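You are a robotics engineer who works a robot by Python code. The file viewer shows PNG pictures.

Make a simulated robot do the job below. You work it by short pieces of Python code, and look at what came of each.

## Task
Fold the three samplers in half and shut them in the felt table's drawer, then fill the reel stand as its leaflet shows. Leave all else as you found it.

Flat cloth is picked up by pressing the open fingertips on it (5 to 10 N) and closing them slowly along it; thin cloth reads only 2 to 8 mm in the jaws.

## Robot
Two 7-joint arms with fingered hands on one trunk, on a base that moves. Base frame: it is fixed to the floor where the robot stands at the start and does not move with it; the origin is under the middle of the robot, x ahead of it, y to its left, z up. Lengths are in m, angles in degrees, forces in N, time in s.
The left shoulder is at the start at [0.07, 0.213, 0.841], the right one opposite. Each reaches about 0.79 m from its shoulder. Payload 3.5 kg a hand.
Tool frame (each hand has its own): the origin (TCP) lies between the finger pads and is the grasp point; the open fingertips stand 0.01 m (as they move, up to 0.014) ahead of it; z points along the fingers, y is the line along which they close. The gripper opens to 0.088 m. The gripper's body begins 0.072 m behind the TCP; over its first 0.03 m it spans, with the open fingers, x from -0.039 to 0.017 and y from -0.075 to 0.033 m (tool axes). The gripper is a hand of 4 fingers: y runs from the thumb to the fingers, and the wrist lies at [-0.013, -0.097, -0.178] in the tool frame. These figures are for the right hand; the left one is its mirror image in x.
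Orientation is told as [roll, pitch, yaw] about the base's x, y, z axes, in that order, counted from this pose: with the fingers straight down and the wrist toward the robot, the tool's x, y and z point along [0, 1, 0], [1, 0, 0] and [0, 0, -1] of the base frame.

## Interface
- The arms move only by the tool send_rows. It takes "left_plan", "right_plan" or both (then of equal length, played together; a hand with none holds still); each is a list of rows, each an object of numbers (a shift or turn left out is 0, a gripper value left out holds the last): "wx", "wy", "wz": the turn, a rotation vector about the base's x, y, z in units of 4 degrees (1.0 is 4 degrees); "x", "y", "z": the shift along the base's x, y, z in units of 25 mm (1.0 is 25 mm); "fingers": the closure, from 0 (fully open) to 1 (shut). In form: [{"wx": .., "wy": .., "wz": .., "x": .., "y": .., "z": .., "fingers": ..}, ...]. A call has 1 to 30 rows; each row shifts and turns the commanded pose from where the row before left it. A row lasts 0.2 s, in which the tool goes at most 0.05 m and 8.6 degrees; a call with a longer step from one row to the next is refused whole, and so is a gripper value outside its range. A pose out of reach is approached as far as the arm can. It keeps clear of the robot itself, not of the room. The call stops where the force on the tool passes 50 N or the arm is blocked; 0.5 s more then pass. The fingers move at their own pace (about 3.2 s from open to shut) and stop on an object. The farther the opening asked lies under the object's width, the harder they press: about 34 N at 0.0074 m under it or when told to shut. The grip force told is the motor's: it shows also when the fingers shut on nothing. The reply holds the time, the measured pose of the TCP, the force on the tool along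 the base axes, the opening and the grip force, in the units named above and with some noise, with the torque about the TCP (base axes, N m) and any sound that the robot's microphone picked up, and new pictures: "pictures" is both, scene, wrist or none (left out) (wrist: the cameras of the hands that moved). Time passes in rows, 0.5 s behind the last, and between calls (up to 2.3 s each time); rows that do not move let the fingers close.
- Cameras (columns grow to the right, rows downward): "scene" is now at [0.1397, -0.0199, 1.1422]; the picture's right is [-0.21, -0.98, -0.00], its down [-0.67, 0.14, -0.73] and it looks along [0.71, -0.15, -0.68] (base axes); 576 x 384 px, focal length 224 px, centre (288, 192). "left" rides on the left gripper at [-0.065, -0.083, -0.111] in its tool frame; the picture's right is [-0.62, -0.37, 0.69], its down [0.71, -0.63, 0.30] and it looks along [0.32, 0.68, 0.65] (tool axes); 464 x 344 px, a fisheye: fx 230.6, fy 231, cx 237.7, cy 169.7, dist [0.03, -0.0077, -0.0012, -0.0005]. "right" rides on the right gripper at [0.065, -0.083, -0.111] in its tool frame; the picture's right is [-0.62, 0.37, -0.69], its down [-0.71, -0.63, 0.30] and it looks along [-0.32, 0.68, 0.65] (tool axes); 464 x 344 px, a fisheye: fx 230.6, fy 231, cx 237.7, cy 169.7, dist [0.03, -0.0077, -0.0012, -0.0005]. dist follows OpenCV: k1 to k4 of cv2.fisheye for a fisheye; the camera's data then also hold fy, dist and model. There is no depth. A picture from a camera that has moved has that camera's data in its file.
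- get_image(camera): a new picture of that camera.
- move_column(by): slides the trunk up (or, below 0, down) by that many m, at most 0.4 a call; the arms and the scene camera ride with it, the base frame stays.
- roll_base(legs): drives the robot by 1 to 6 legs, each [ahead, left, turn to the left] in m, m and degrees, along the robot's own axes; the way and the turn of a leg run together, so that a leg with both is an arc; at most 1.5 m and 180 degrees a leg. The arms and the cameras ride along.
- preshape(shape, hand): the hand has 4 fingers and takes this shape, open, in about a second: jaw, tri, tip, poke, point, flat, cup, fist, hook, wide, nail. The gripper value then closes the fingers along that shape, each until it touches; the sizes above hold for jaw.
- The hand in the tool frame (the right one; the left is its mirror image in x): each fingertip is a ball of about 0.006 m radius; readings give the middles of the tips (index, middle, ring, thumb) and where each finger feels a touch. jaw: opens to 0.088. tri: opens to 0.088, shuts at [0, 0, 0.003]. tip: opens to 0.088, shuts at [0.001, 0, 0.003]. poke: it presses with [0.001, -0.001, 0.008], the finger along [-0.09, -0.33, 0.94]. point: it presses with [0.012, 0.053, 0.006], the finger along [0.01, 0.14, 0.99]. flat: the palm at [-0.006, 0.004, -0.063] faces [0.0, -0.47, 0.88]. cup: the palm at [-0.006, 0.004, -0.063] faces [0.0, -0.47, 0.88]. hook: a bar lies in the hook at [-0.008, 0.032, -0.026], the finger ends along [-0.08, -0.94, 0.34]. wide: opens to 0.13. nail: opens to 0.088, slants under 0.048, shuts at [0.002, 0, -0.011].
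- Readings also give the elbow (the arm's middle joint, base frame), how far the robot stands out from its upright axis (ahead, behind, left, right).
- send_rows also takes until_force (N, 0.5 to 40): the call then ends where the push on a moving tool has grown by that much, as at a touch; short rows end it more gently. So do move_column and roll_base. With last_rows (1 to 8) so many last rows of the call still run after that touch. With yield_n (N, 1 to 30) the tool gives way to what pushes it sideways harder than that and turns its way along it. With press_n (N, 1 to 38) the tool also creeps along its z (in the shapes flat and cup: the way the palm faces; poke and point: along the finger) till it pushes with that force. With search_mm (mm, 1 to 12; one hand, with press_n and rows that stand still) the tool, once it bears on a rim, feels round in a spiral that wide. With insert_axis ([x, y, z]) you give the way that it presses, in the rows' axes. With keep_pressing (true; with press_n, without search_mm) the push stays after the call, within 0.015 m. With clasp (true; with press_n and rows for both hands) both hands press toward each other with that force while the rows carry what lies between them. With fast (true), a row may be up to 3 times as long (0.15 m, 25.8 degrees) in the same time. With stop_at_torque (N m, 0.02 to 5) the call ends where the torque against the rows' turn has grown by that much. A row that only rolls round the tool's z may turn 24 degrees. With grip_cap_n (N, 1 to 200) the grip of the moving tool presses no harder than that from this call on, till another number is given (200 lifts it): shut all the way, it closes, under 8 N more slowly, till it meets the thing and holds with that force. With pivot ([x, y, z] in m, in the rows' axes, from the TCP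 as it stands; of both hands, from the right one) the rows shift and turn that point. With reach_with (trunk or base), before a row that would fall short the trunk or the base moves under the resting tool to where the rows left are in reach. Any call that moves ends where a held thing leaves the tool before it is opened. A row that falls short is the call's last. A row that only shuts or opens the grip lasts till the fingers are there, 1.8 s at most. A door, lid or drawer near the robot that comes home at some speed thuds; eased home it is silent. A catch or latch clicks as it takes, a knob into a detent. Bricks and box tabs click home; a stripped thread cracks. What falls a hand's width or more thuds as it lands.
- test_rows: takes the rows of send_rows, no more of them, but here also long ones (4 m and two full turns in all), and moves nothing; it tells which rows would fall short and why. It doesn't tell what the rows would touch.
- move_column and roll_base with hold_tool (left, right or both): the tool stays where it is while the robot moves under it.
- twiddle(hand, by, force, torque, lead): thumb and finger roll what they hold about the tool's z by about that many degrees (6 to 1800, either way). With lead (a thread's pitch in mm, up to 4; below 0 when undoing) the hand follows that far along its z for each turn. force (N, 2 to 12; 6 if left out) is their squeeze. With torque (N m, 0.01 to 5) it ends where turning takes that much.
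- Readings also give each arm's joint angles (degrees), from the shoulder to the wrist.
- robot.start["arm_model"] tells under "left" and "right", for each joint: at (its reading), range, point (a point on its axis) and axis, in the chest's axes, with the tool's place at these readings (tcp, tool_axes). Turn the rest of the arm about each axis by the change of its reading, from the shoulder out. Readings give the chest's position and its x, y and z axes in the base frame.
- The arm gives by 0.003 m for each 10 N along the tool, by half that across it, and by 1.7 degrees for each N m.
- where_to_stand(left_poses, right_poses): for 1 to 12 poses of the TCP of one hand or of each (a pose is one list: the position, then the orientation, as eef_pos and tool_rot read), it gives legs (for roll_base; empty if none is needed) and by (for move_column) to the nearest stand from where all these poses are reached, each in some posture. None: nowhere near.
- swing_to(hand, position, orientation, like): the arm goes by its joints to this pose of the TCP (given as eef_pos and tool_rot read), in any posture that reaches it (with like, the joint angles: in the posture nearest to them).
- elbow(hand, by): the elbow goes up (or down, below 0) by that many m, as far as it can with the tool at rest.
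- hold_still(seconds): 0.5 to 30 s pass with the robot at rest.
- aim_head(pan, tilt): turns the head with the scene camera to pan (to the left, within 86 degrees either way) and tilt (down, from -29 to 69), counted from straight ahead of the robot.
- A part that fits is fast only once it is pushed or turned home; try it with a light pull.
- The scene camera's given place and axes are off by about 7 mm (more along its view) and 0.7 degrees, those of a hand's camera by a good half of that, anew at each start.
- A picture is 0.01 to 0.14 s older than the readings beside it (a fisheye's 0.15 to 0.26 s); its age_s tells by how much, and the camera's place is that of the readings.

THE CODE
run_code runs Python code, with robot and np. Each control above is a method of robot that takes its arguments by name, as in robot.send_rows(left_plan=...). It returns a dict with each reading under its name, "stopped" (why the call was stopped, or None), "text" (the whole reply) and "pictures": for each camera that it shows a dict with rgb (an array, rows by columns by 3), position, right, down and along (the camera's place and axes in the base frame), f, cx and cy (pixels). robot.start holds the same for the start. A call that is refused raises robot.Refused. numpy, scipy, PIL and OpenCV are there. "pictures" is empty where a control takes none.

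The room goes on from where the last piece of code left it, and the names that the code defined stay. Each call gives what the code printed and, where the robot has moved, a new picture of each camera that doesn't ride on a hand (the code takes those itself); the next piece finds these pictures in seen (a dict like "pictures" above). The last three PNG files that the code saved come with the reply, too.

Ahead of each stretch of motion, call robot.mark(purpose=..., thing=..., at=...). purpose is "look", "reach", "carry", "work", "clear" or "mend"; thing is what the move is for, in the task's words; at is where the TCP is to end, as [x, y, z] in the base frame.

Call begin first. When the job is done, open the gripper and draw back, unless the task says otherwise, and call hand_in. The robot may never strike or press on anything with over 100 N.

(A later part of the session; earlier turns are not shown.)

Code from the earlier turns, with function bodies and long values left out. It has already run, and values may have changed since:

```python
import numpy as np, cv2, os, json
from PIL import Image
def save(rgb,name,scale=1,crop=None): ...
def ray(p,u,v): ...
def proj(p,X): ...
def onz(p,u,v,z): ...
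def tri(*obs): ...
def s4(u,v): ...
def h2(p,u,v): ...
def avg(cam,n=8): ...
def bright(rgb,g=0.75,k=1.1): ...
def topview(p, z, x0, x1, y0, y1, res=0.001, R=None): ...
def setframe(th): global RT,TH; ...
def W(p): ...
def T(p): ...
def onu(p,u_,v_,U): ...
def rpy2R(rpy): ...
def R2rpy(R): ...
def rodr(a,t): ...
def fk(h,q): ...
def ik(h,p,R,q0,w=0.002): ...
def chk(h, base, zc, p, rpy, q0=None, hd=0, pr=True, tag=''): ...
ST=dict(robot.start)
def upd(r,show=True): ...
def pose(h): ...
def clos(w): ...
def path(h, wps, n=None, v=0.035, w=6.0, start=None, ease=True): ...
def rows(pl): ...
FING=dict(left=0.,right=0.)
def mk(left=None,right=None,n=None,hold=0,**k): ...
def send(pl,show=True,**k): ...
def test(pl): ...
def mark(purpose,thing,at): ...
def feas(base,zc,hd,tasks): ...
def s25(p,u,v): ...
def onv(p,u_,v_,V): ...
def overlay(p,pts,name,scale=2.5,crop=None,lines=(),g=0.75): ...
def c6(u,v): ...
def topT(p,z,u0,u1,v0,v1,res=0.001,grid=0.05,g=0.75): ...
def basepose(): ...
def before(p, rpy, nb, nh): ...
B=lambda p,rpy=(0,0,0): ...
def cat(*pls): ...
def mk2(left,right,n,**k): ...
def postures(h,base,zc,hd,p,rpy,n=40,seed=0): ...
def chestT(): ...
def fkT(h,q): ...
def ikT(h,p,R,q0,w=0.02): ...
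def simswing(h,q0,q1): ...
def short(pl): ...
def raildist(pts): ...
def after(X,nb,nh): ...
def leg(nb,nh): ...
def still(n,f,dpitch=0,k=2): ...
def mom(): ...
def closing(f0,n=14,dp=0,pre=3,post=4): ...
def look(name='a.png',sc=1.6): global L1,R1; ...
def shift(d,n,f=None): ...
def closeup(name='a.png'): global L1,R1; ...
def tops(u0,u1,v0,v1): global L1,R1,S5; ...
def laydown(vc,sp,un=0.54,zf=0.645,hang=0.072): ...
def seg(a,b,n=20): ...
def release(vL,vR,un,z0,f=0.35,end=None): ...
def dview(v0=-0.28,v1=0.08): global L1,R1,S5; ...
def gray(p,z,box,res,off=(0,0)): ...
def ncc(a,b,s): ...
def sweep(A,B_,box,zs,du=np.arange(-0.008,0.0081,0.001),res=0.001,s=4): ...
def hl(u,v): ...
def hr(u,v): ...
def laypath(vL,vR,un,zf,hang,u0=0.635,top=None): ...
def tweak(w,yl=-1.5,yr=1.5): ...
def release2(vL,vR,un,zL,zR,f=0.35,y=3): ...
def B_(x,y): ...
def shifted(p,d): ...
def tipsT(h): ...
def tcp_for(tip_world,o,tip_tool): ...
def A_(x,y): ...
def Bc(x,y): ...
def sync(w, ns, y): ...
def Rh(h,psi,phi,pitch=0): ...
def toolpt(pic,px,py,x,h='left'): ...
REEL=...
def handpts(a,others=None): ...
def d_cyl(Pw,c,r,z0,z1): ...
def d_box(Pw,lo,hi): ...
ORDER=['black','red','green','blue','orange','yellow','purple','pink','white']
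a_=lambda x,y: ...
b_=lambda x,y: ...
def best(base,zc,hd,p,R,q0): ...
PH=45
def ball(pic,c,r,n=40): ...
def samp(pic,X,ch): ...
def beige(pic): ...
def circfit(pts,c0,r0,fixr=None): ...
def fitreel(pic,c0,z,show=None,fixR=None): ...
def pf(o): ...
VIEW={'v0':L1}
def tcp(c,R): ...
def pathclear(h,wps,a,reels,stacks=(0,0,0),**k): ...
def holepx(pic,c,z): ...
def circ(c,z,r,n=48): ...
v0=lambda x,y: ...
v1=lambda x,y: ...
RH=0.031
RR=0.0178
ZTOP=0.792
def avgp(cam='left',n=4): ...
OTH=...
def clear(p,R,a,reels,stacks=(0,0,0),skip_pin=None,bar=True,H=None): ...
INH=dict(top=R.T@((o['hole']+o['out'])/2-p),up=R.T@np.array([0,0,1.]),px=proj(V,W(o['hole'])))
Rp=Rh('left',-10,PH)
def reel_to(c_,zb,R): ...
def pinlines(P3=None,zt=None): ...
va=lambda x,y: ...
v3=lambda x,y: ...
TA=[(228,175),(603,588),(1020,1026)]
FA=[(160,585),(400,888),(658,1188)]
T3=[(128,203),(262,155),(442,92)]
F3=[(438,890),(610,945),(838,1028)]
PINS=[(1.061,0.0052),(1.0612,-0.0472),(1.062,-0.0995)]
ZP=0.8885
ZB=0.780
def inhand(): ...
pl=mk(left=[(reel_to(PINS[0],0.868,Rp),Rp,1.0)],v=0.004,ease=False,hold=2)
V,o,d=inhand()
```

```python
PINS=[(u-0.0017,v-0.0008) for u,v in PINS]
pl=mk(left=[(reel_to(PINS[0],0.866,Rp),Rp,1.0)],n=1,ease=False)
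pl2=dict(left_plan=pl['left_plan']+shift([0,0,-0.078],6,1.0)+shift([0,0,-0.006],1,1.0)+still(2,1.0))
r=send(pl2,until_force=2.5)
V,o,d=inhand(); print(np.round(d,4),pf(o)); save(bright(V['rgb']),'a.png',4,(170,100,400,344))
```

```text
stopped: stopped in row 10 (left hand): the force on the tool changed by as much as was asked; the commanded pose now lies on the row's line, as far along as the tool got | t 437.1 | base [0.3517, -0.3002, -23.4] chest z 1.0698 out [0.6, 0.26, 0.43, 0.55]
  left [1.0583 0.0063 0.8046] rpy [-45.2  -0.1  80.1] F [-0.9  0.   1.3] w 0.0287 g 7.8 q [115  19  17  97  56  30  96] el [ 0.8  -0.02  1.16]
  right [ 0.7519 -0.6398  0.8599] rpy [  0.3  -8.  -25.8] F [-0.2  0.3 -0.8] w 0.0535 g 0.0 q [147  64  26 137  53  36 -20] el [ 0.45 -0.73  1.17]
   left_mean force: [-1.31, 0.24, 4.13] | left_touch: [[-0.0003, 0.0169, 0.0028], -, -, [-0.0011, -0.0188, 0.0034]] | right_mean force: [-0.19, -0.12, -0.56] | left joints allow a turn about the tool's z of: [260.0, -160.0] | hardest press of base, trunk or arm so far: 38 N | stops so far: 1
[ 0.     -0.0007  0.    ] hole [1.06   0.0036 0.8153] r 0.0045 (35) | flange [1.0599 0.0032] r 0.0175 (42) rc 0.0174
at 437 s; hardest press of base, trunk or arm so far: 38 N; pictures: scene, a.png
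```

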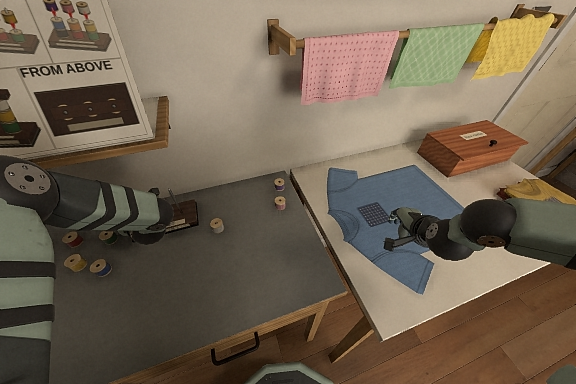

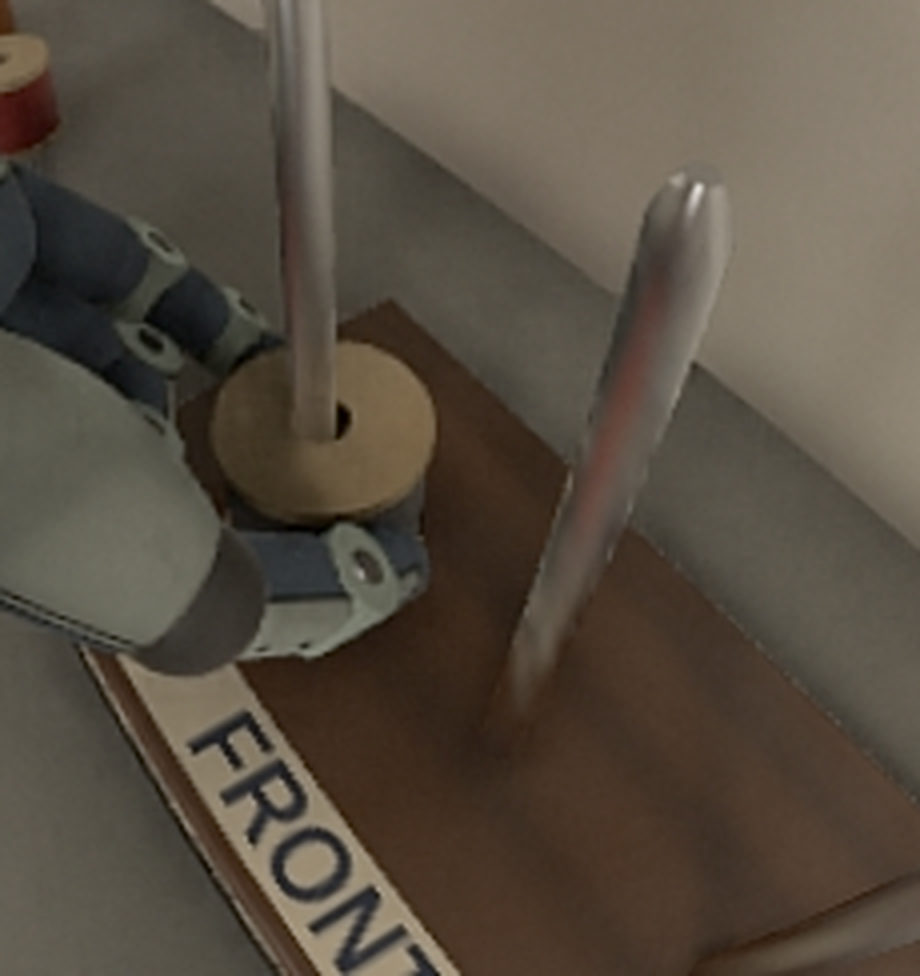

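```python
VIEW['p0b']=V; ZB=0.784
save(bright(V['rgb']),'b.png',2.5)
ims=[]
for n in('red','green','orange','yellow','blue'):
    for k in('v0','p0a','p0b'):
        px=proj(VIEW[k],W([*REEL[n],ZTOP]))
        if 10<px[0]<450 and 10<px[1]<335:
            try: o=fitreel(VIEW[k],np.array(REEL[n])+[0.004,-0.004],ZTOP,ims); print(n,k,np.round(px),pf(o)); cv2.putText(ims[-1],n+' '+k,(5,20),0,0.7,(255,255,0),2)
            except Exception as e: print(n,k,'-')
while len(ims)%5: ims.append(np.zeros_like(ims[0]))
save(np.vstack([np.hstack(ims[i:i+5]) for i in range(0,len(ims),5)]),'a.png',0.6)
```

```text
red v0 [ 92. 135.] hole [1.0551 0.2096 0.792 ] r 0.0038 (49) | flange [1.0524 0.2114] r 0.0178 (15) rc 0.0209
red p0a [199. 166.] hole [1.0679 0.218  0.792 ] r 0.0033 (32) | flange [1.0656 0.2169] r 0.0190 (15) rc 0.0172
red p0b [165. 109.] hole [1.0611 0.1946 0.792 ] r 0.0029 (65) | flange [1.062  0.1925] r 0.0169 (22) rc 0.0157
green v0 [110. 152.] hole [1.0371 0.0994 0.792 ] r 0.0039 (41) | flange [1.0346 0.0993] r 0.0159 (33) rc 0.0144
green p0a [211. 212.] hole [1.041 0.104 0.792] r 0.0045 (53) | flange [1.0411 0.1059] r 0.0159 (9) rc 0.0177
green p0b [169. 153.] hole [1.1271 0.069  0.792 ] r 0.0899 (32) | flange [1.1224 0.0642] r 0.0217 (6) rc 0.0194
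orange v0 [ 78. 128.] hole [1.067  0.2841 0.792 ] r 0.0056 (30) | flange [1.0671 0.2879] r 0.0183 (9) rc 0.0187
orange p0a [187. 141.] hole [1.0792 0.2971 0.792 ] r 0.0085 (34) | flange [1.0821 0.2975] r 0.0238 (4) rc 0.0209
orange p0b [157.  89.] hole [1.0646 0.2842 0.792 ] r 0.0034 (48) | flange [1.0659 0.2838] r 0.0152 (13) rc 0.0139
yellow v0 [ 67. 165.] hole [0.9878 0.1854 0.792 ] r 0.0029 (38) | flange [0.9881 0.1854] r 0.0138 (16) rc 0.0139
yellow p0a [156. 199.] hole [0.8925 0.212  0.792 ] r 0.0042 (42) | flange [0.8929 0.2124] r 0.0166 (12) rc 0.0167
yellow p0b [105. 143.] hole [0.9805 0.1661 0.792 ] r 0.0039 (79) | flange [0.9811 0.1659] r 0.0170 (45) rc 0.0167
blue v0 [ 69. 190.] hole [0.9485 0.1123 0.792 ] r 0.0040 (35) | flange [0.9486 0.1125] r 0.0208 (31) rc 0.0209
blue p0a [146. 243.] hole [0.9426 0.1049 0.792 ] r 0.0043 (76) | flange [0.9425 0.1047] r 0.0137 (3) rc 0.0135
blue p0b [ 78. 192.] hole [0.9523 0.1281 0.792 ] r 0.0040 (40) | flange [ 1.01   -1.6383] r 1.7818 (15) rc 0.0153
at 437 s; hardest press of base, trunk or arm so far: 38 N; pictures: b.png, a.png
```

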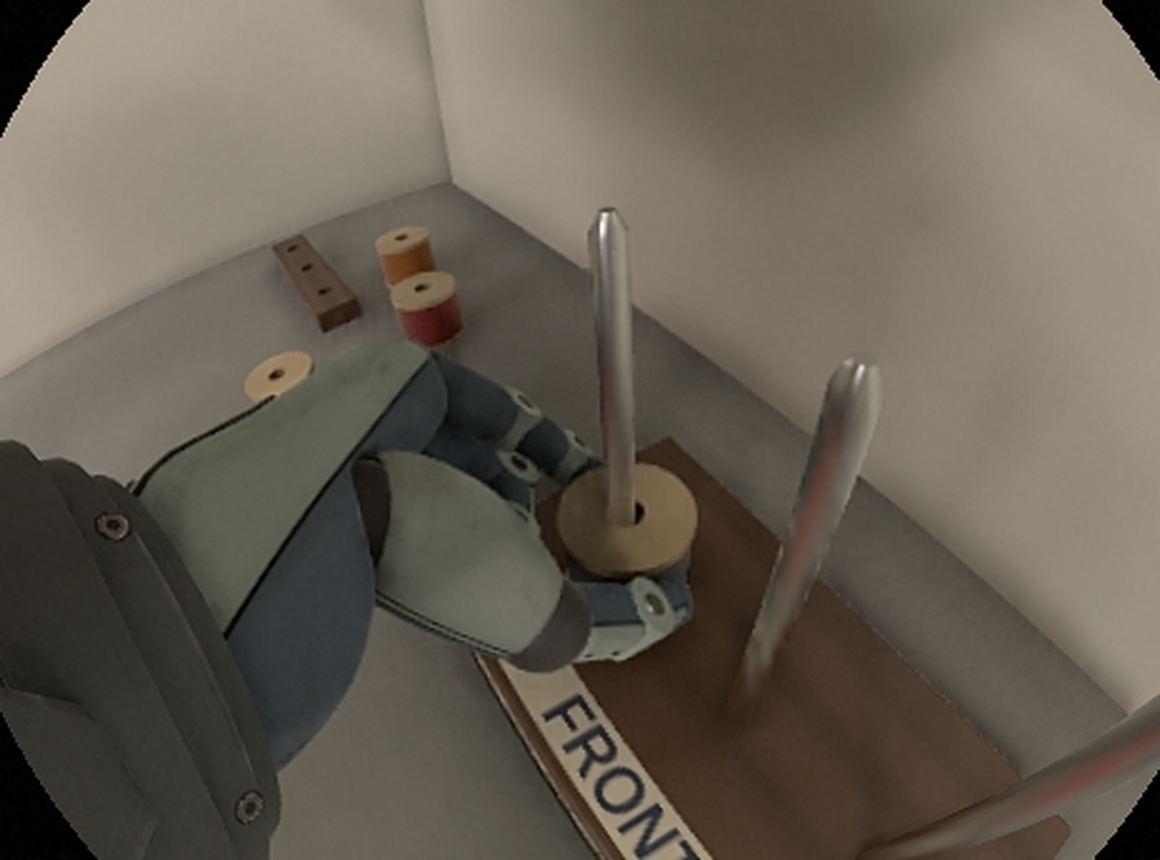

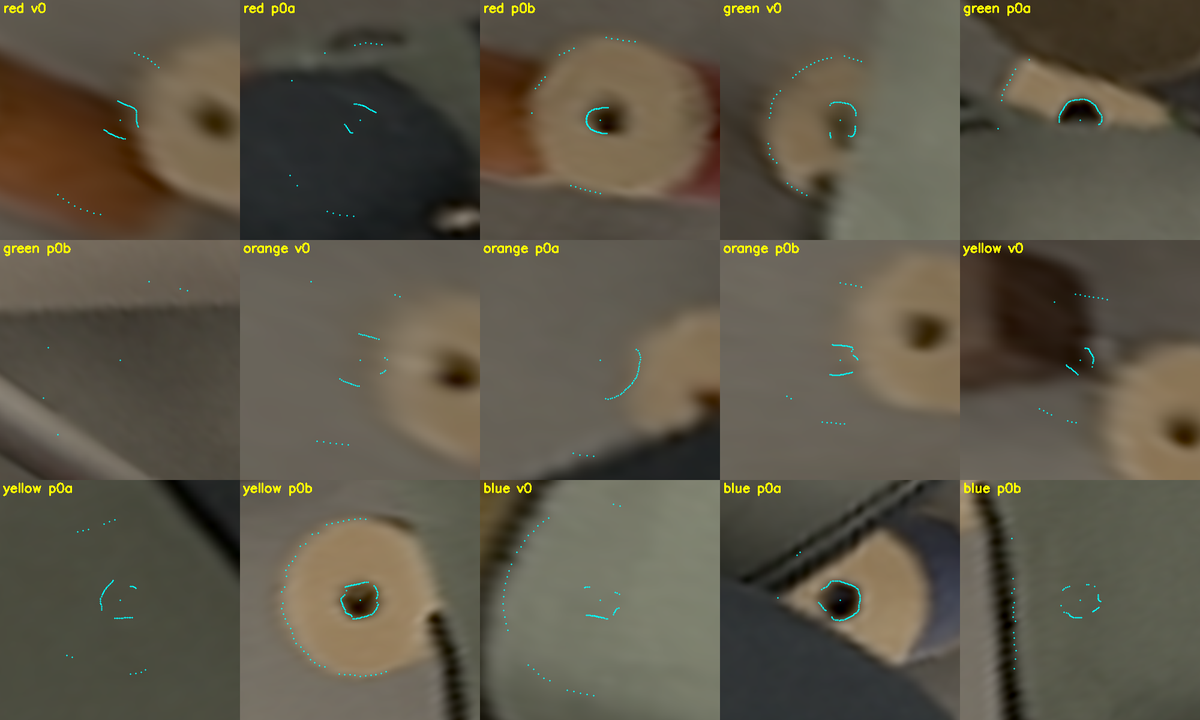

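```python
REEL.update(green=(1.041,0.104),blue=(0.9426,0.105),yellow=(0.980,0.172),red=(1.066,0.199),orange=(1.076,0.279),white=(0.9776,-0.199),pink=(1.006,-0.409),purple=(1.0907,-0.4325))
for n,left in (('red',ORDER[2:]),('green',ORDER[3:]),('orange',ORDER[5:])):
    print(n,' '.join('%d:%d%s'%((ps,)+(lambda c_:(c_[0]*1000,c_[1][:2]))(clear(tcp([*REEL[n],0.780],Rh('left',ps,PH)),Rh('left',ps,PH),0.028,left,(1,1,1)))) for ps in range(-70,41,10)))
STK=[1,0,0]; LEFT=ORDER[1:]
def leave(f=0.5):
    # open, then slide back off the reel and the pin
    p,R=pose('left'); FING['left']=f
    return p,R,[(p-R[:,2]*0.028,R,f),(p-R[:,2]*0.045+[0,0,0.012],R,f)]
Rg=Rh('left',3,PH)
p,R,w0=leave()
wps=w0+[(tcp([1.03,0.10,0.852],Rg),Rg,0.5),(tcp([REEL['red'][0]-0.004,REEL['red'][1],0.818],Rg),Rg,0.48)]
print(pathclear('left',wps,0.029,LEFT,STK,v=0.03))
pl=mk(left=wps,v=0.028,hold=2); pl['left_plan']=still(1,0.5)+pl['left_plan']; s=short(pl); print(s[0],s[1][:200],len(pl['left_plan']))
```

```text
red -70:-1or -60:4or -50:12or -40:10ba -30:11ba -20:16ba -10:19ye 0:16ye 10:11ye 20:6ye 30:3ye 40:3ye
green -70:19ye -60:14ye -50:9ye -40:5ye -30:3ye -20:6ye -10:12ye 0:11bl 10:8bl 20:8bl 30:10st 40:6pi
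orange -70:7ba -60:7ba -50:9ba -40:8ba -30:5ba -20:4ba -10:1ba 0:1ba 10:1ba 20:1ba 30:1ba 40:1ba
min 0.004 stack0 at row 0/12, table 0.042
0 every row is in reach
left fingertips at the last pose, as now bent (base frame): [[1.083, 0.035, 0.817], [1.038, 0.018, 0.849], [1.023, 0.018, 0.845], [1.077, -0.008, 0.818]] 15
at 437 s; hardest press of base, trunk or arm so far: 38 N; pictures: scene
```

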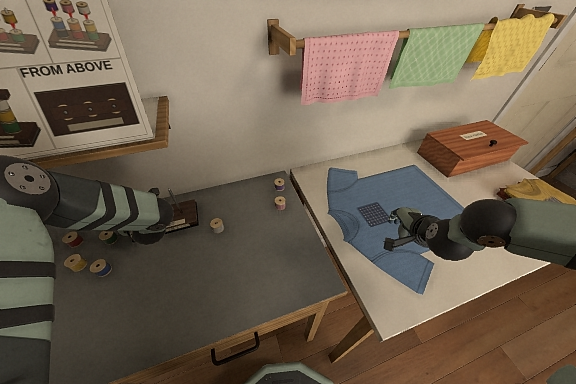

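```python
Rg=Rp
wps=w0+[(tcp([1.03,0.10,0.852],Rg),Rg,0.5),(tcp([REEL['red'][0]-0.004,REEL['red'][1],0.818],Rg),Rg,0.48)]
print(pathclear('left',wps,0.029,LEFT,STK,v=0.03))
pl=mk(left=wps,v=0.028,hold=2); s=short(pl); print(s[0],s[1][:200],len(pl['left_plan']))
if s[0]==0:
    mark('clear','black reel',list(w0[-1][0])); send(dict(left_plan=still(1,0.5)),show=False)
    mark('reach','red reel',[*REEL['red'],0.78]); r=send(pl)
    V=avgp(); VIEW['red']=V; save(bright(V['rgb']),'b.png',2.5); ims=[]
    for z in (0.792,0.795): print(pf(fitreel(V,REEL['red'],z,ims)))
    for n in ('orange','green'): print(n,pf(fitreel(V,REEL[n],0.793,ims)))
    save(np.hstack(ims),'a.png',0.7)
```

```text
min 0.004 stack0 at row 0/12, table 0.042
0 every row is in reach
left fingertips at the last pose, as now bent (base frame): [[1.088, 0.034, 0.817], [1.04, 0.027, 0.849], [1.025, 0.031, 0.844], [1.072, -0.006, 0.818]] 14
stopped: None | t 442.1 | base [0.3517, -0.3002, -23.4] chest z 1.0698 out [0.55, 0.26, 0.62, 0.55]
  left [1.0594 0.2001 0.8196] rpy [-45.2  -0.1  80. ] F [-0.8 -0.   0.8] w 0.0455 g 0.1 q [128  44  -5  92  24  32  60] el [0.74 0.12 1.18]
  right [ 0.7521 -0.6393  0.8599] rpy [  0.2  -8.1 -25.8] F [-0.1 -0.1 -0.8] w 0.0535 g 0.0 q [147  64  26 137  53  36 -20] el [ 0.45 -0.73  1.17]
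   left_mean force: [-0.89, 0.13, 0.81] | right_mean force: [-0.06, -0.26, -0.83] | left joints allow a turn about the tool's z of: [290.0, -220.0] | hardest press of base, trunk or arm so far: 38 N | stops so far: 1
hole [1.0647 0.2035 0.792 ] r 0.0044 (90) | flange [1.0648 0.2035] r 0.0176 (52) rc 0.0176
hole [1.0637 0.2019 0.795 ] r 0.0043 (90) | flange [1.0638 0.2019] r 0.0173 (52) rc 0.0173
orange hole [1.0747 0.2807 0.793 ] r 0.0045 (31) | flange [1.076  0.2803] r 0.0149 (30) rc 0.0156
green hole [1.0444 0.1107 0.793 ] r 0.0024 (58) | flange [1.0431 0.1092] r 0.0176 (36) rc 0.0161
at 442 s; hardest press of base, trunk or arm so far: 38 N; pictures: scene, b.png, a.png
```

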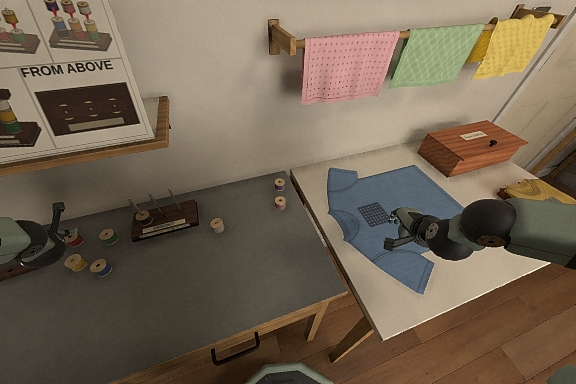

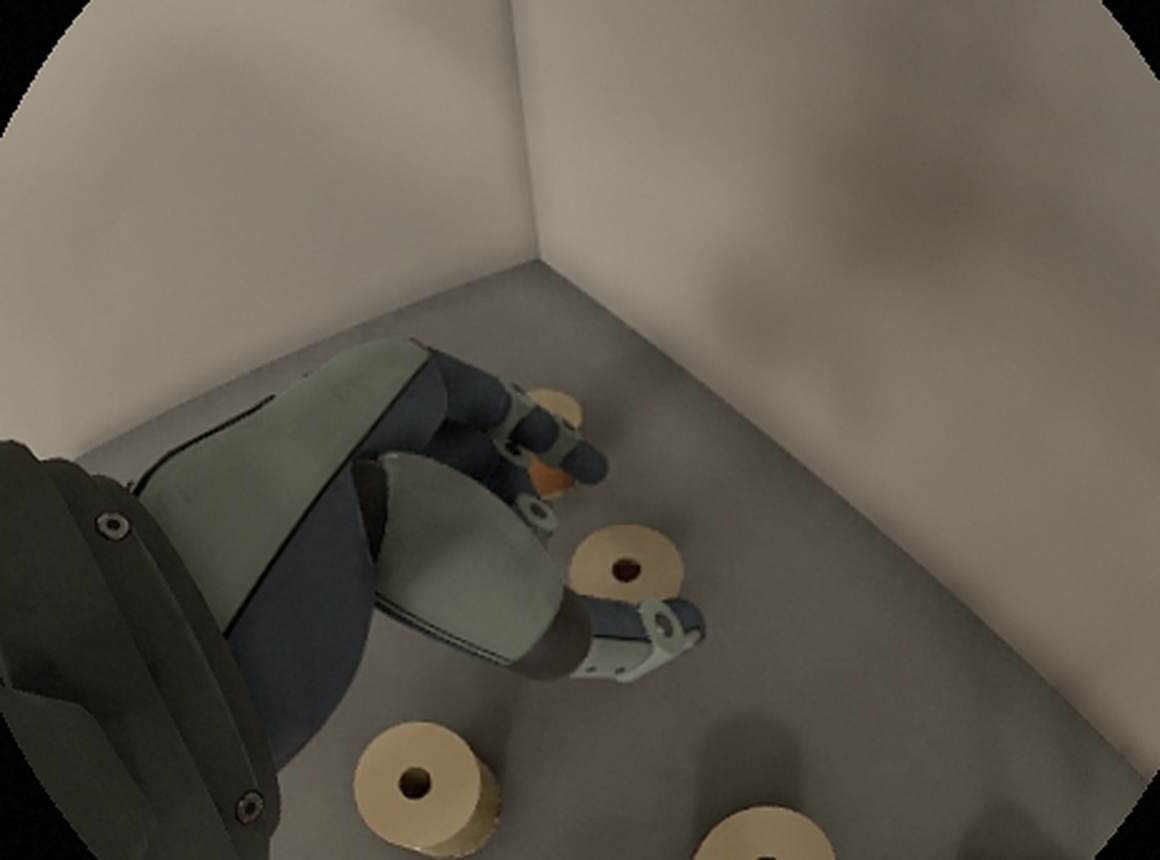

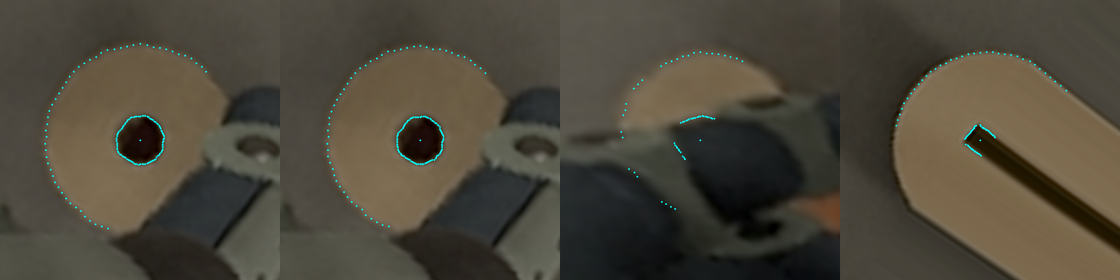

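```python
REEL.update(red=(1.0647,0.2035),orange=(1.0755,0.2805),green=(1.0435,0.109))
o=fitreel(V,REEL['yellow'],0.792); print('yellow',pf(o)); REEL['yellow']=tuple(o['hole'][:2])
def grab(n,R,zg=0.779,f=0.48):
    c_=REEL[n]
    pl=mk(left=[(tcp([c_[0],c_[1],0.802],R),R,f),(tcp([c_[0],c_[1],zg],R),R,f)],v=0.014)
    assert short(pl)[0]==0
    pl['left_plan']+=still(1,f)+still(1,1.0)+still(2,1.0)
    r=send(pl,show=False,grip_cap_n=8); assert not r['stopped'],r['stopped']
    V=avgp(n=3); o=fitreel(V,c_,ZTOP); h=T(V['position'])[2]-ZTOP; z=ZTOP+0.6*h*(1-0.01742/o['rc']); ims=[]; o=fitreel(V,o['hole'],z,ims)
    p,R=pose('left'); tp=tipsT('left'); cen=(o['hole']+o['out'])/2
    INH.update(top=R.T@(cen-p)); print(n,'w %.4f g %.1f'%(r['left_grip_width'],r['left_grasp_force']),pf(o),'tips mid',np.round((tp[0]+tp[3])/2,4),'top in tool',np.round(INH['top'],4))
    assert 0.025<r['left_grip_width']<0.034
    return V
def reelpts(R):
    up=R.T@np.array([0,0,1.]); a=np.cross(up,[0,1,0]); b=np.array([0,1.,0]); t=np.linspace(0,2*np.pi,16,endpoint=False)
    return np.array([np.r_[INH['top']-up*dz+0.0178*(np.cos(x)*a+np.sin(x)*b),0] for x in t for dz in (0,RH)])
def carryclear(wps,reels,**k):
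    _,L=path('left',wps,**k); H=np.r_[handpts(0.022,OTH),reelpts(L[0][1])]; out=[clear(p,R,0,reels,STK,H=H) for p,R,f in L]; i=int(np.argmin([o[0] for o in out])); return out[i][0],out[i][1],i,len(out)
V=grab('red',Rp); LEFT=ORDER[2:]
p,R=pose('left')
wps=[(p+[0,0,0.035],Rp,1.0),(reel_to((1.035,0.13),0.855,Rp),Rp,1.0),(reel_to((1.022,0.02),0.895,Rp),Rp,1.0),(reel_to((1.04,-0.04),0.898,Rp),Rp,1.0),(reel_to(PINS[1],0.894,Rp),Rp,1.0)]
cc=carryclear(wps,LEFT,v=0.02); print(cc)
pl=mk(left=wps,v=0.028,hold=2); s=short(pl); print(s[0],s[1][:200],len(pl['left_plan']))
if s[0]==0 and cc[0]>0.003:
    mark('carry','red reel',list(reel_to(PINS[1],ZB+0.015,Rp))); r=send(pl)
    V,o,d=inhand(); print(np.round(d,4),pf(o)); overlay(V,[x for l in pinlines(zt=0.8855) for x in l],'a.png',5,(170,140,400,344))
```

```text
yellow hole [0.9812 0.1757 0.792 ] r 0.0045 (90) | flange [0.9813 0.1757] r 0.0176 (52) rc 0.0176
red w 0.0298 g 7.9 hole [1.0646 0.2009 0.7918] r 0.0045 (89) | flange [1.0646 0.2007] r 0.0175 (51) rc 0.0174 tips mid [1.0637 0.201  0.7797] top in tool [-0.0093 -0.002  -0.0053]
(0.009471832947237344, 'pin1', 19, 22)
0 every row is in reach
left fingertips at the last pose, as now bent (base frame): [[1.043, -0.207, 0.913], [0.997, -0.215, 0.943], [0.984, -0.213, 0.937], [1.028, -0.247, 0.914]] 18
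stopped: None | t 449.6 | base [0.3517, -0.3002, -23.4] chest z 1.0699 out [0.61, 0.26, 0.38, 0.55]
  left [ 1.0572 -0.0447  0.9146] rpy [-44.7   0.3  80. ] F [-0.8 -0.1  0.7] w 0.0286 g 7.8 q [132  12  20 102  60  15  95] el [ 0.76 -0.05  1.24]
  right [ 0.7519 -0.6402  0.86  ] rpy [  0.3  -8.  -25.8] F [ 0.1 -0.3 -0.9] w 0.0535 g 0.1 q [147  64  26 137  53  36 -20] el [ 0.45 -0.73  1.17]
   left_mean force: [-0.81, 0.11, 0.61] | left_touch: [[0.0, 0.0168, 0.0031], -, -, [0.0012, -0.0183, 0.0023]] | right_mean force: [-0.04, -0.23, -0.86] | left joints allow a turn about the tool's z of: [70.0, -150.0] | hardest press of base, trunk or arm so far: 38 N | stops so far: 1
[-0.0007 -0.0007  0.    ] hole [ 1.0591 -0.0476  0.925 ] r 0.0045 (90) | flange [ 1.0588 -0.0478] r 0.0175 (40) rc 0.0173
at 450 s; hardest press of base, trunk or arm so far: 38 N; pictures: scene, a.png
```

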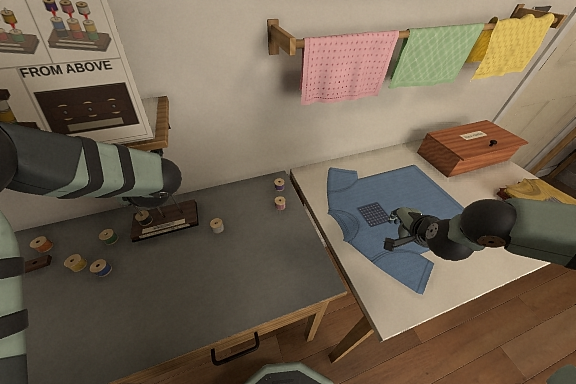

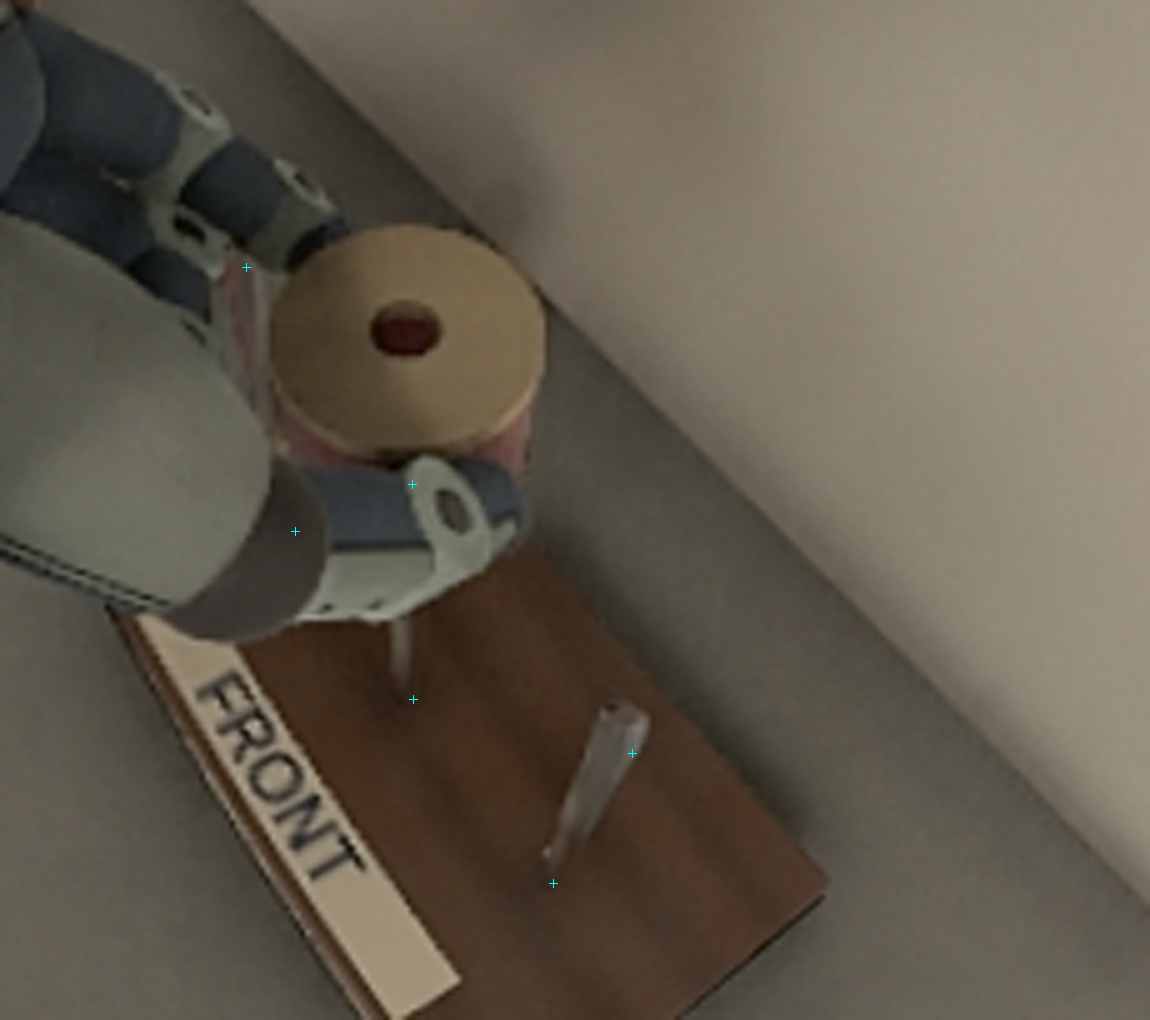

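```python
VIEW['p1a']=V
save(bright(V['rgb']),'a.png',14,(235,255,315,335))
vb=lambda x,y:(VIEW['p0b'],(x+.5)/2.5-.5,(y+.5)/2.5-.5); vc=lambda x,y:(V,170+(x+.5)/5-.5,140+(y+.5)/5-.5)
for j,obs in ((0,[va(*TA[0]),vb(608,227)]),(1,[va(*TA[1]),vb(856,385)]),(2,[va(*TA[2]),vc(622,729)])):
    X,e=tri(*obs); print(j,np.round(T(X),4),e)
for zt in (0.8855,0.889): print(zt,np.round(T(onz(*vc(622,729),zt)),4),np.round(T(onz(*vb(608,227),zt)),4),np.round(T(onz(*vb(856,385),zt)),4))
print('feet',np.round(T(onz(*vc(403,692),0.784)),4),np.round(T(onz(*vc(548,872),0.784)),4),np.round(T(onz(*vb(738,708),0.784)),4),'pin0 at reel top',np.round(T(onz(*vb(621,516),0.815)),4))
```

```text
0 [1.0578 0.0029 0.891 ] [0.0004, 0.0004]
1 [ 1.0574 -0.0474  0.8923] [0.0009, 0.0009]
2 [ 1.0586 -0.0981  0.8939] [0.0001, 0.0001]
0.8855 [ 1.0613 -0.0967  0.8855] [1.0638 0.0134 0.8855] [ 1.0649 -0.0424  0.8855]
0.889 [ 1.0602 -0.0973  0.889 ] [1.0597 0.0067 0.889 ] [ 1.0607 -0.0446  0.889 ]
feet [ 1.0586 -0.0452  0.784 ] [ 1.0609 -0.0977  0.784 ] [ 1.0613 -0.0461  0.784 ] pin0 at reel top [1.0583 0.0034 0.815 ]
at 450 s; hardest press of base, trunk or arm so far: 38 N; pictures: a.png
```

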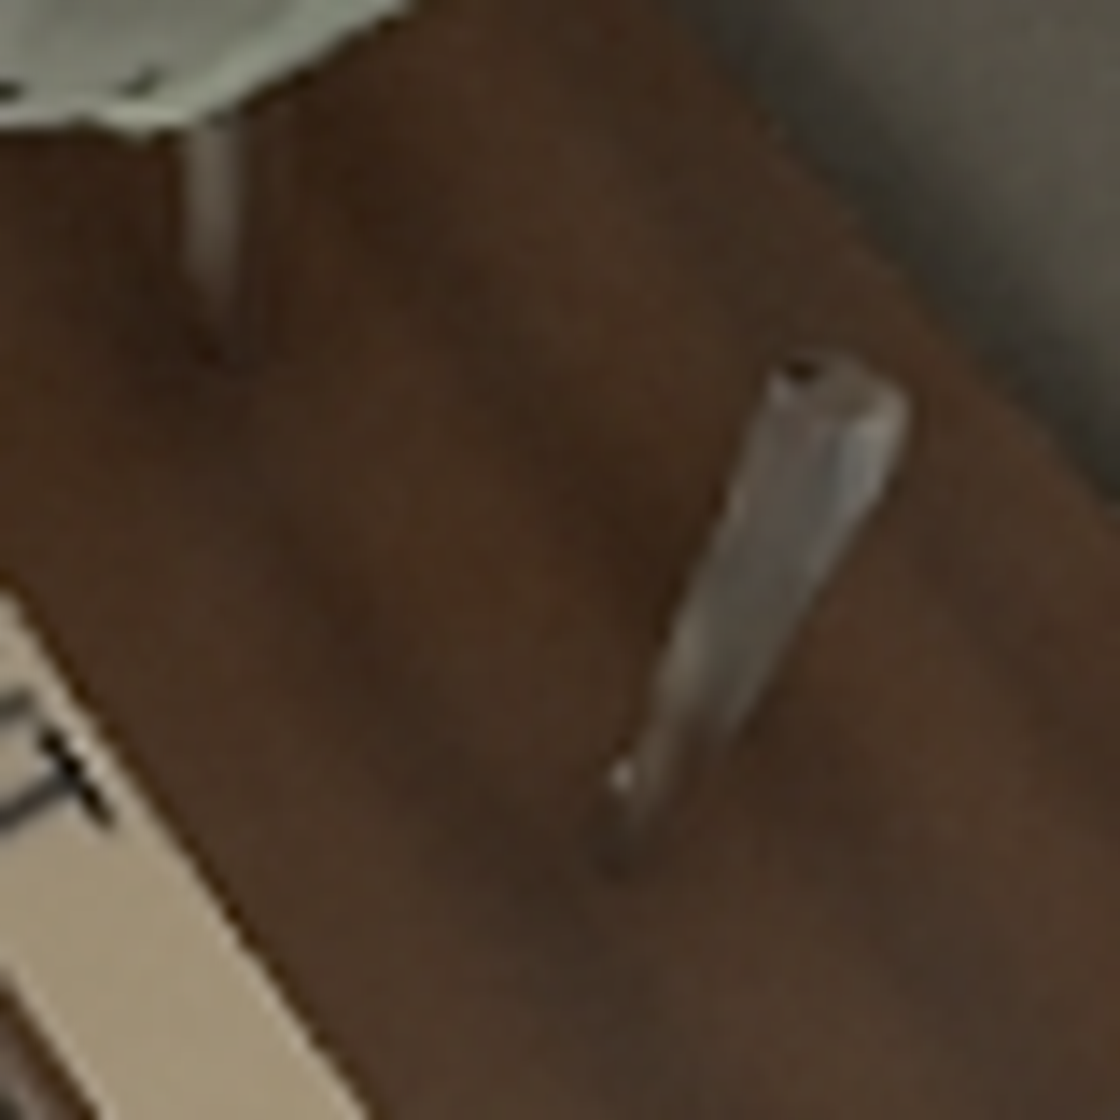

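```python
import inspect
print(PINS,ZP,ZB,STK,LEFT,INH)
print(pose('left'))
```

```text
[(1.0593, 0.004399999999999999), (1.0594999999999999, -0.048), (1.0603, -0.1003)] 0.8885 0.784 [1, 0, 0] ['green', 'blue', 'orange', 'yellow', 'purple', 'pink', 'white'] {'top': array([-0.0093, -0.002 , -0.0053]), 'up': array([-0.7071, -0.    , -0.7071]), 'px': array([250.0233, 204.4821])}
(array([ 1.0572, -0.0447,  0.9146]), array([[-0.7007,  0.173 ,  0.6921],
       [ 0.1193,  0.9849, -0.1253],
       [-0.7034, -0.0052, -0.7108]]))
at 450 s; hardest press of base, trunk or arm so far: 38 N; pictures: none, as the robot has not moved
```

```python
PINS=[(1.058,0.0035),(1.058,-0.047),(1.0592,-0.098)]; ZP=0.896
p,R=pose('left'); print('top now',p+R@INH['top'], 'target',reel_to(PINS[1],0.868,Rp))
V,o,d=inhand(); print(pf(o),d)
mark('carry','red reel onto the middle pin',reel_to(PINS[1],0.80,Rp))
pl=mk(left=[(reel_to(PINS[1],0.868,Rp),Rp,1.0)],v=0.004,ease=False,hold=2)
print(len(pl['left_plan']),short(pl)[0])
r=send(pl,until_force=2)
print(r['stopped'])
V,o,d=inhand(); print(pf(o),d)
save(V,'h.png') if False else None
Image.fromarray(bright(V['rgb']).astype(np.uint8)).resize((928,688)).save('h.png')
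```

```text
top now [ 1.0597 -0.0471  0.925 ] target [ 1.0556 -0.0446  0.8886]
hole [ 1.0591 -0.0476  0.925 ] r 0.0045 (90) | flange [ 1.0589 -0.0478] r 0.0174 (40) rc 0.0173 [-0.0007 -0.0007  0.    ]
9 0
stopped: None | t 451.7 | base [0.3517, -0.3002, -23.4] chest z 1.0699 out [0.61, 0.26, 0.38, 0.55]
  left [ 1.0558 -0.0443  0.8887] rpy [-44.7  -0.3  80. ] F [-0.6 -0.1  0.7] w 0.0299 g 7.6 q [128  11  19 102  60  17  98] el [ 0.77 -0.05  1.23]
  right [ 0.7519 -0.6401  0.86  ] rpy [  0.3  -8.  -25.8] F [ 0.3 -0.4 -1. ] w 0.0535 g 0.1 q [147  64  26 137  53  36 -20] el [ 0.45 -0.73  1.17]
   left_mean force: [-0.6, 0.09, 0.75] | left_touch: [[-0.0002, 0.0175, 0.0025], -, -, [-0.0003, -0.018, 0.0014]] | right_mean force: [-0.01, -0.23, -0.93] | left joints allow a turn about the tool's z of: [80.0, -150.0] | hardest press of base, trunk or arm so far: 38 N | stops so far: 1
None
hole [ 1.0579 -0.0475  0.899 ] r 0.0045 (90) | flange [ 1.058  -0.0476] r 0.0174 (40) rc 0.0174 [-0.0004 -0.0007  0.    ]
at 452 s; hardest press of base, trunk or arm so far: 38 N; pictures: scene, h.png
```

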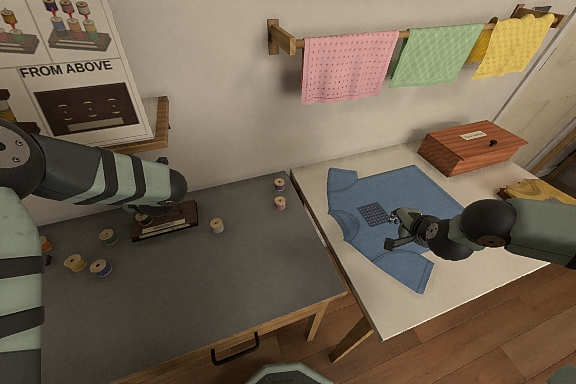

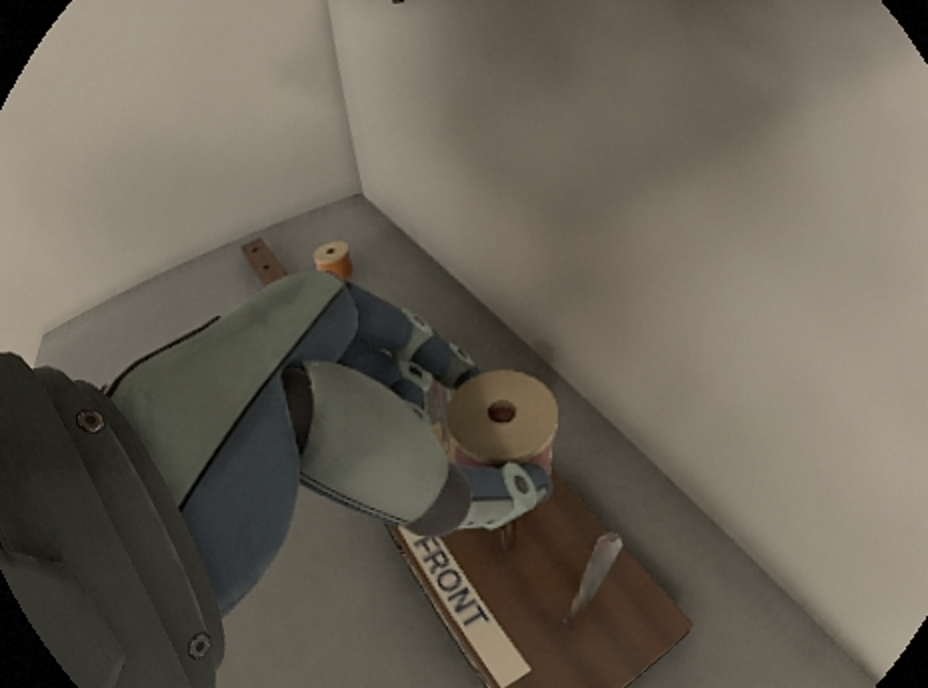

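```python
for zb in (0.784,0.79,0.795,0.80,0.805,0.81):
    p_=reel_to(PINS[1],zb,Rp)
    H=handpts(0.022,OTH); 
    def cl(a):
        H=handpts(a,OTH); Pw=H[:,:3]@Rp.T+p_; return float((d_cyl(Pw,PINS[0],RR,0,ZB+RH)-H[:,3]).min()), float((d_box(Pw,[1.0,-0.135,0],[1.12,0.05,ZB])-H[:,3]).min())
    print(zb,np.round(p_,4),np.round(cl(0.0205),4),np.round(cl(0.027),4))
print(tipsT('left'), ST.get('left_fingertips') if isinstance(ST,dict) else None)
print([k for k in ST.keys()])
```

```text
0.784 [ 1.0556 -0.0446  0.8046] [-0.0007  0.0125] [-0.006   0.0125]
0.79 [ 1.0556 -0.0446  0.8106] [0.0019 0.0185] [-0.0036  0.0185]
0.795 [ 1.0556 -0.0446  0.8156] [0.0041 0.0235] [-0.0012  0.0235]
0.8 [ 1.0556 -0.0446  0.8206] [0.0066 0.0285] [0.0018 0.0285]
0.805 [ 1.0556 -0.0446  0.8256] [0.0095 0.0335] [0.0059 0.0335]
0.81 [ 1.0556 -0.0446  0.8306] [0.0133 0.0385] [0.0105 0.0385]
[[ 1.0614 -0.0253  0.8869]
 [ 1.0164 -0.0396  0.9186]
 [ 1.0021 -0.0387  0.9133]
 [ 1.0527 -0.0666  0.8862]] [[-0.0002, 0.0197, 0.0029], [0.0071, -0.002, -0.0491], [0.021, -0.0036, -0.0554], [0.0011, -0.0225, 0.0023]]
['stopped', 'text', 'clock', 'left_eef_pos', 'left_tool_rot', 'left_ft_force', 'left_moment', 'left_grip_width', 'left_grasp_force', 'left_shape', 'left_fingertips', 'left_joint angles', 'left_elbow', 'right_eef_pos', 'right_tool_rot', 'right_ft_force', 'right_moment', 'right_grip_width', 'right_grasp_force', 'right_shape', 'right_fingertips', 'right_joint angles', 'right_elbow', 'trunk travel left (down, up)', 'robot x, y, heading', 'stands out', 'chest position', 'chest axes', 'head pan, tilt', 'pictures', 'arm_model', "right joints allow a turn about the tool's z of", 'left_mean force', 'right_mean force', 'right_touch', 'stopped in row 12 (right hand)', "left joints allow a turn about the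 tool's z of", 'the left forearm leant on something, up to 45 N', 'hardest press of base, trunk or arm so far', 'stops so far', 'stopped in row 20 (left hand)', 'left hand out of reach, approached as far as the arm can', 'stopped in row 6 (left hand)', 'stopped in row 1 (right hand)', 'stopped in row 5 (right hand)', 'left_touch', 'stopped in row 8 (left hand)', 'stopped in row 5 (left hand)', 'heard', 'stopped in row 11 (left hand)', 'stopped in row 10 (left hand)']
at 452 s; hardest press of base, trunk or arm so far: 38 N; pictures: none, as the robot has not moved
```

```python
p,R=pose('left'); tgt=reel_to(PINS[1],0.799,Rp)
dz=tgt[2]-p[2]
pl=dict(left_plan=shift([0,0,dz],14,1.0)+still(1,1.0))
r=send(pl,until_force=2.5)
print(r['stopped'])
V,o,d=inhand(); print(pf(o),d)
Image.fromarray(bright(V['rgb']).astype(np.uint8)).resize((928,688)).save('h.png')
# plan the leave
p,R=pose('left')
Rg=Rh('left',-10,PH); hov=tcp([*REEL['green'][:2],0.818],Rg)
wps=[(p-R[:,2]*0.028,R,0.5),(p-R[:,2]*0.05+[0,0.005,0.008],R,0.5),(np.array([1.012,0.02,0.868]),Rg,0.5),(np.array([hov[0]-0.018,hov[1]-0.012,0.85]),Rg,0.48),(hov,Rg,0.48)]
print(hov,pathclear('left',wps,0.027,LEFT,[1,1,0],v=0.02))
```

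```text
stopped: None | t 454.8 | base [0.3517, -0.3002, -23.4] chest z 1.0699 out [0.61, 0.26, 0.38, 0.55]
  left [ 1.0562 -0.0443  0.8201] rpy [-44.7  -0.3  80. ] F [-0.6 -0.1  0.9] w 0.029 g 7.8 q [117  10  18  97  59  22 102] el [ 0.79 -0.07  1.18]
  right [ 0.752  -0.6402  0.8599] rpy [  0.3  -8.  -25.8] F [ 0.  -0.2 -0.8] w 0.0535 g 0.0 q [147  64  26 137  53  36 -20] el [ 0.45 -0.73  1.17]
   left_touch: [[-0.0008, 0.0172, 0.003], -, -, [0.0008, -0.0175, 0.0017]] | left joints allow a turn about the tool's z of: [210.0, -150.0] | hardest press of base, trunk or arm so far: 38 N | stops so far: 1
None
hole [ 1.0584 -0.0472  0.8304] r 0.0046 (58) | flange [ 1.0583 -0.0474] r 0.0174 (39) rc 0.0174 [-0.0004 -0.0005  0.    ]
[1.0411 0.1094 0.8205] min 0.005 stack0 at row 0/15, table 0.051
at 455 s; hardest press of base, trunk or arm so far: 38 N; pictures: scene, h.png
```

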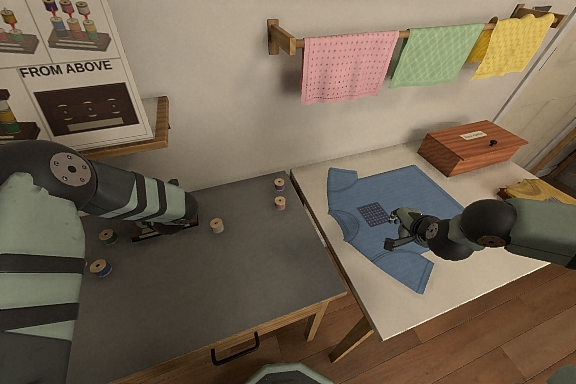

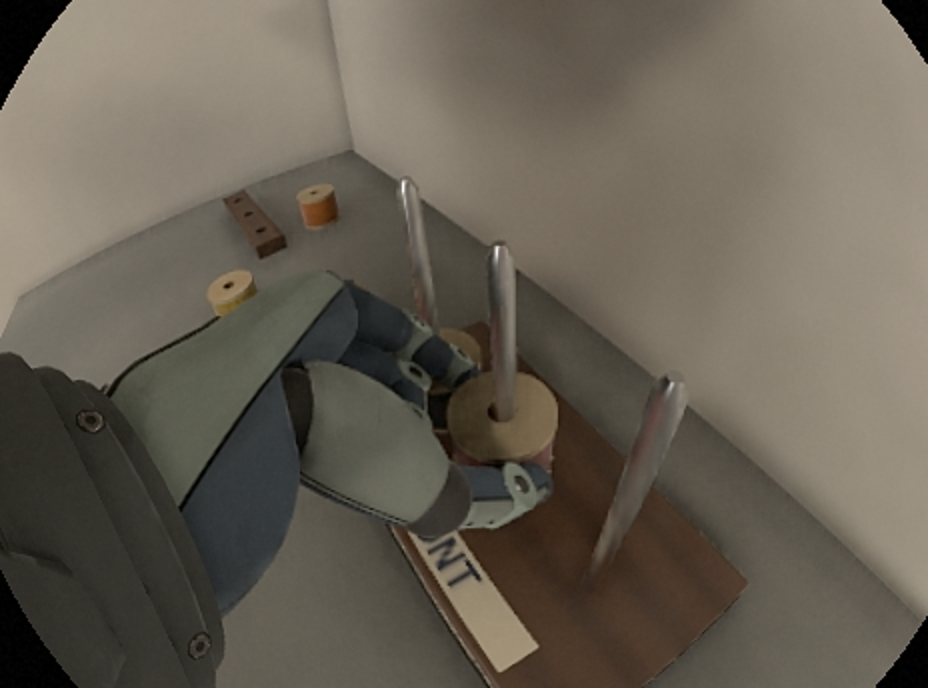

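```python
Vred=V
mark('clear','red reel',wps[1][0])
r=send(dict(left_plan=still(1,0.5)),show=False)
mark('reach','green reel',hov)
pl=mk(left=wps,v=0.02,hold=2); assert short(pl)[0]==0
r=send(pl); print(r.get('heard'))
STK=[1,1,0]
V=avgp(n=3); ims=[]; o=fitreel(V,REEL['green'],ZTOP,ims); print(pf(o),REEL['green'])
Image.fromarray(bright(V['rgb']).astype(np.uint8)).resize((928,688)).save('h.png'); Image.fromarray(ims[0]).save('f.png')
```

```text
stopped: None | t 460.1 | base [0.3517, -0.3002, -23.4] chest z 1.0698 out [0.56, 0.26, 0.53, 0.55]
  left [1.0405 0.1096 0.8205] rpy [-45.2   0.2  79.5] F [-0.7 -0.   0.8] w 0.0446 g 0.0 q [126  33   2 104  39  36  80] el [0.77 0.06 1.19]
  right [ 0.7517 -0.6392  0.86  ] rpy [  0.3  -8.1 -25.8] F [-0.1 -0.2 -0.9] w 0.0535 g 0.1 q [147  64  26 137  53  36 -20] el [ 0.45 -0.73  1.17]
   left_mean force: [-0.64, 0.1, 0.89] | right_mean force: [-0.2, -0.22, -0.73] | left joints allow a turn about the tool's z of: [160.0, -170.0] | hardest press of base, trunk or arm so far: 38 N | stops so far: 1
None
hole [1.0421 0.1074 0.792 ] r 0.0044 (56) | flange [1.0422 0.1073] r 0.0174 (47) rc 0.0174 (1.0435, 0.109)
at 460 s; hardest press of base, trunk or arm so far: 38 N; pictures: scene, h.png, f.png
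```

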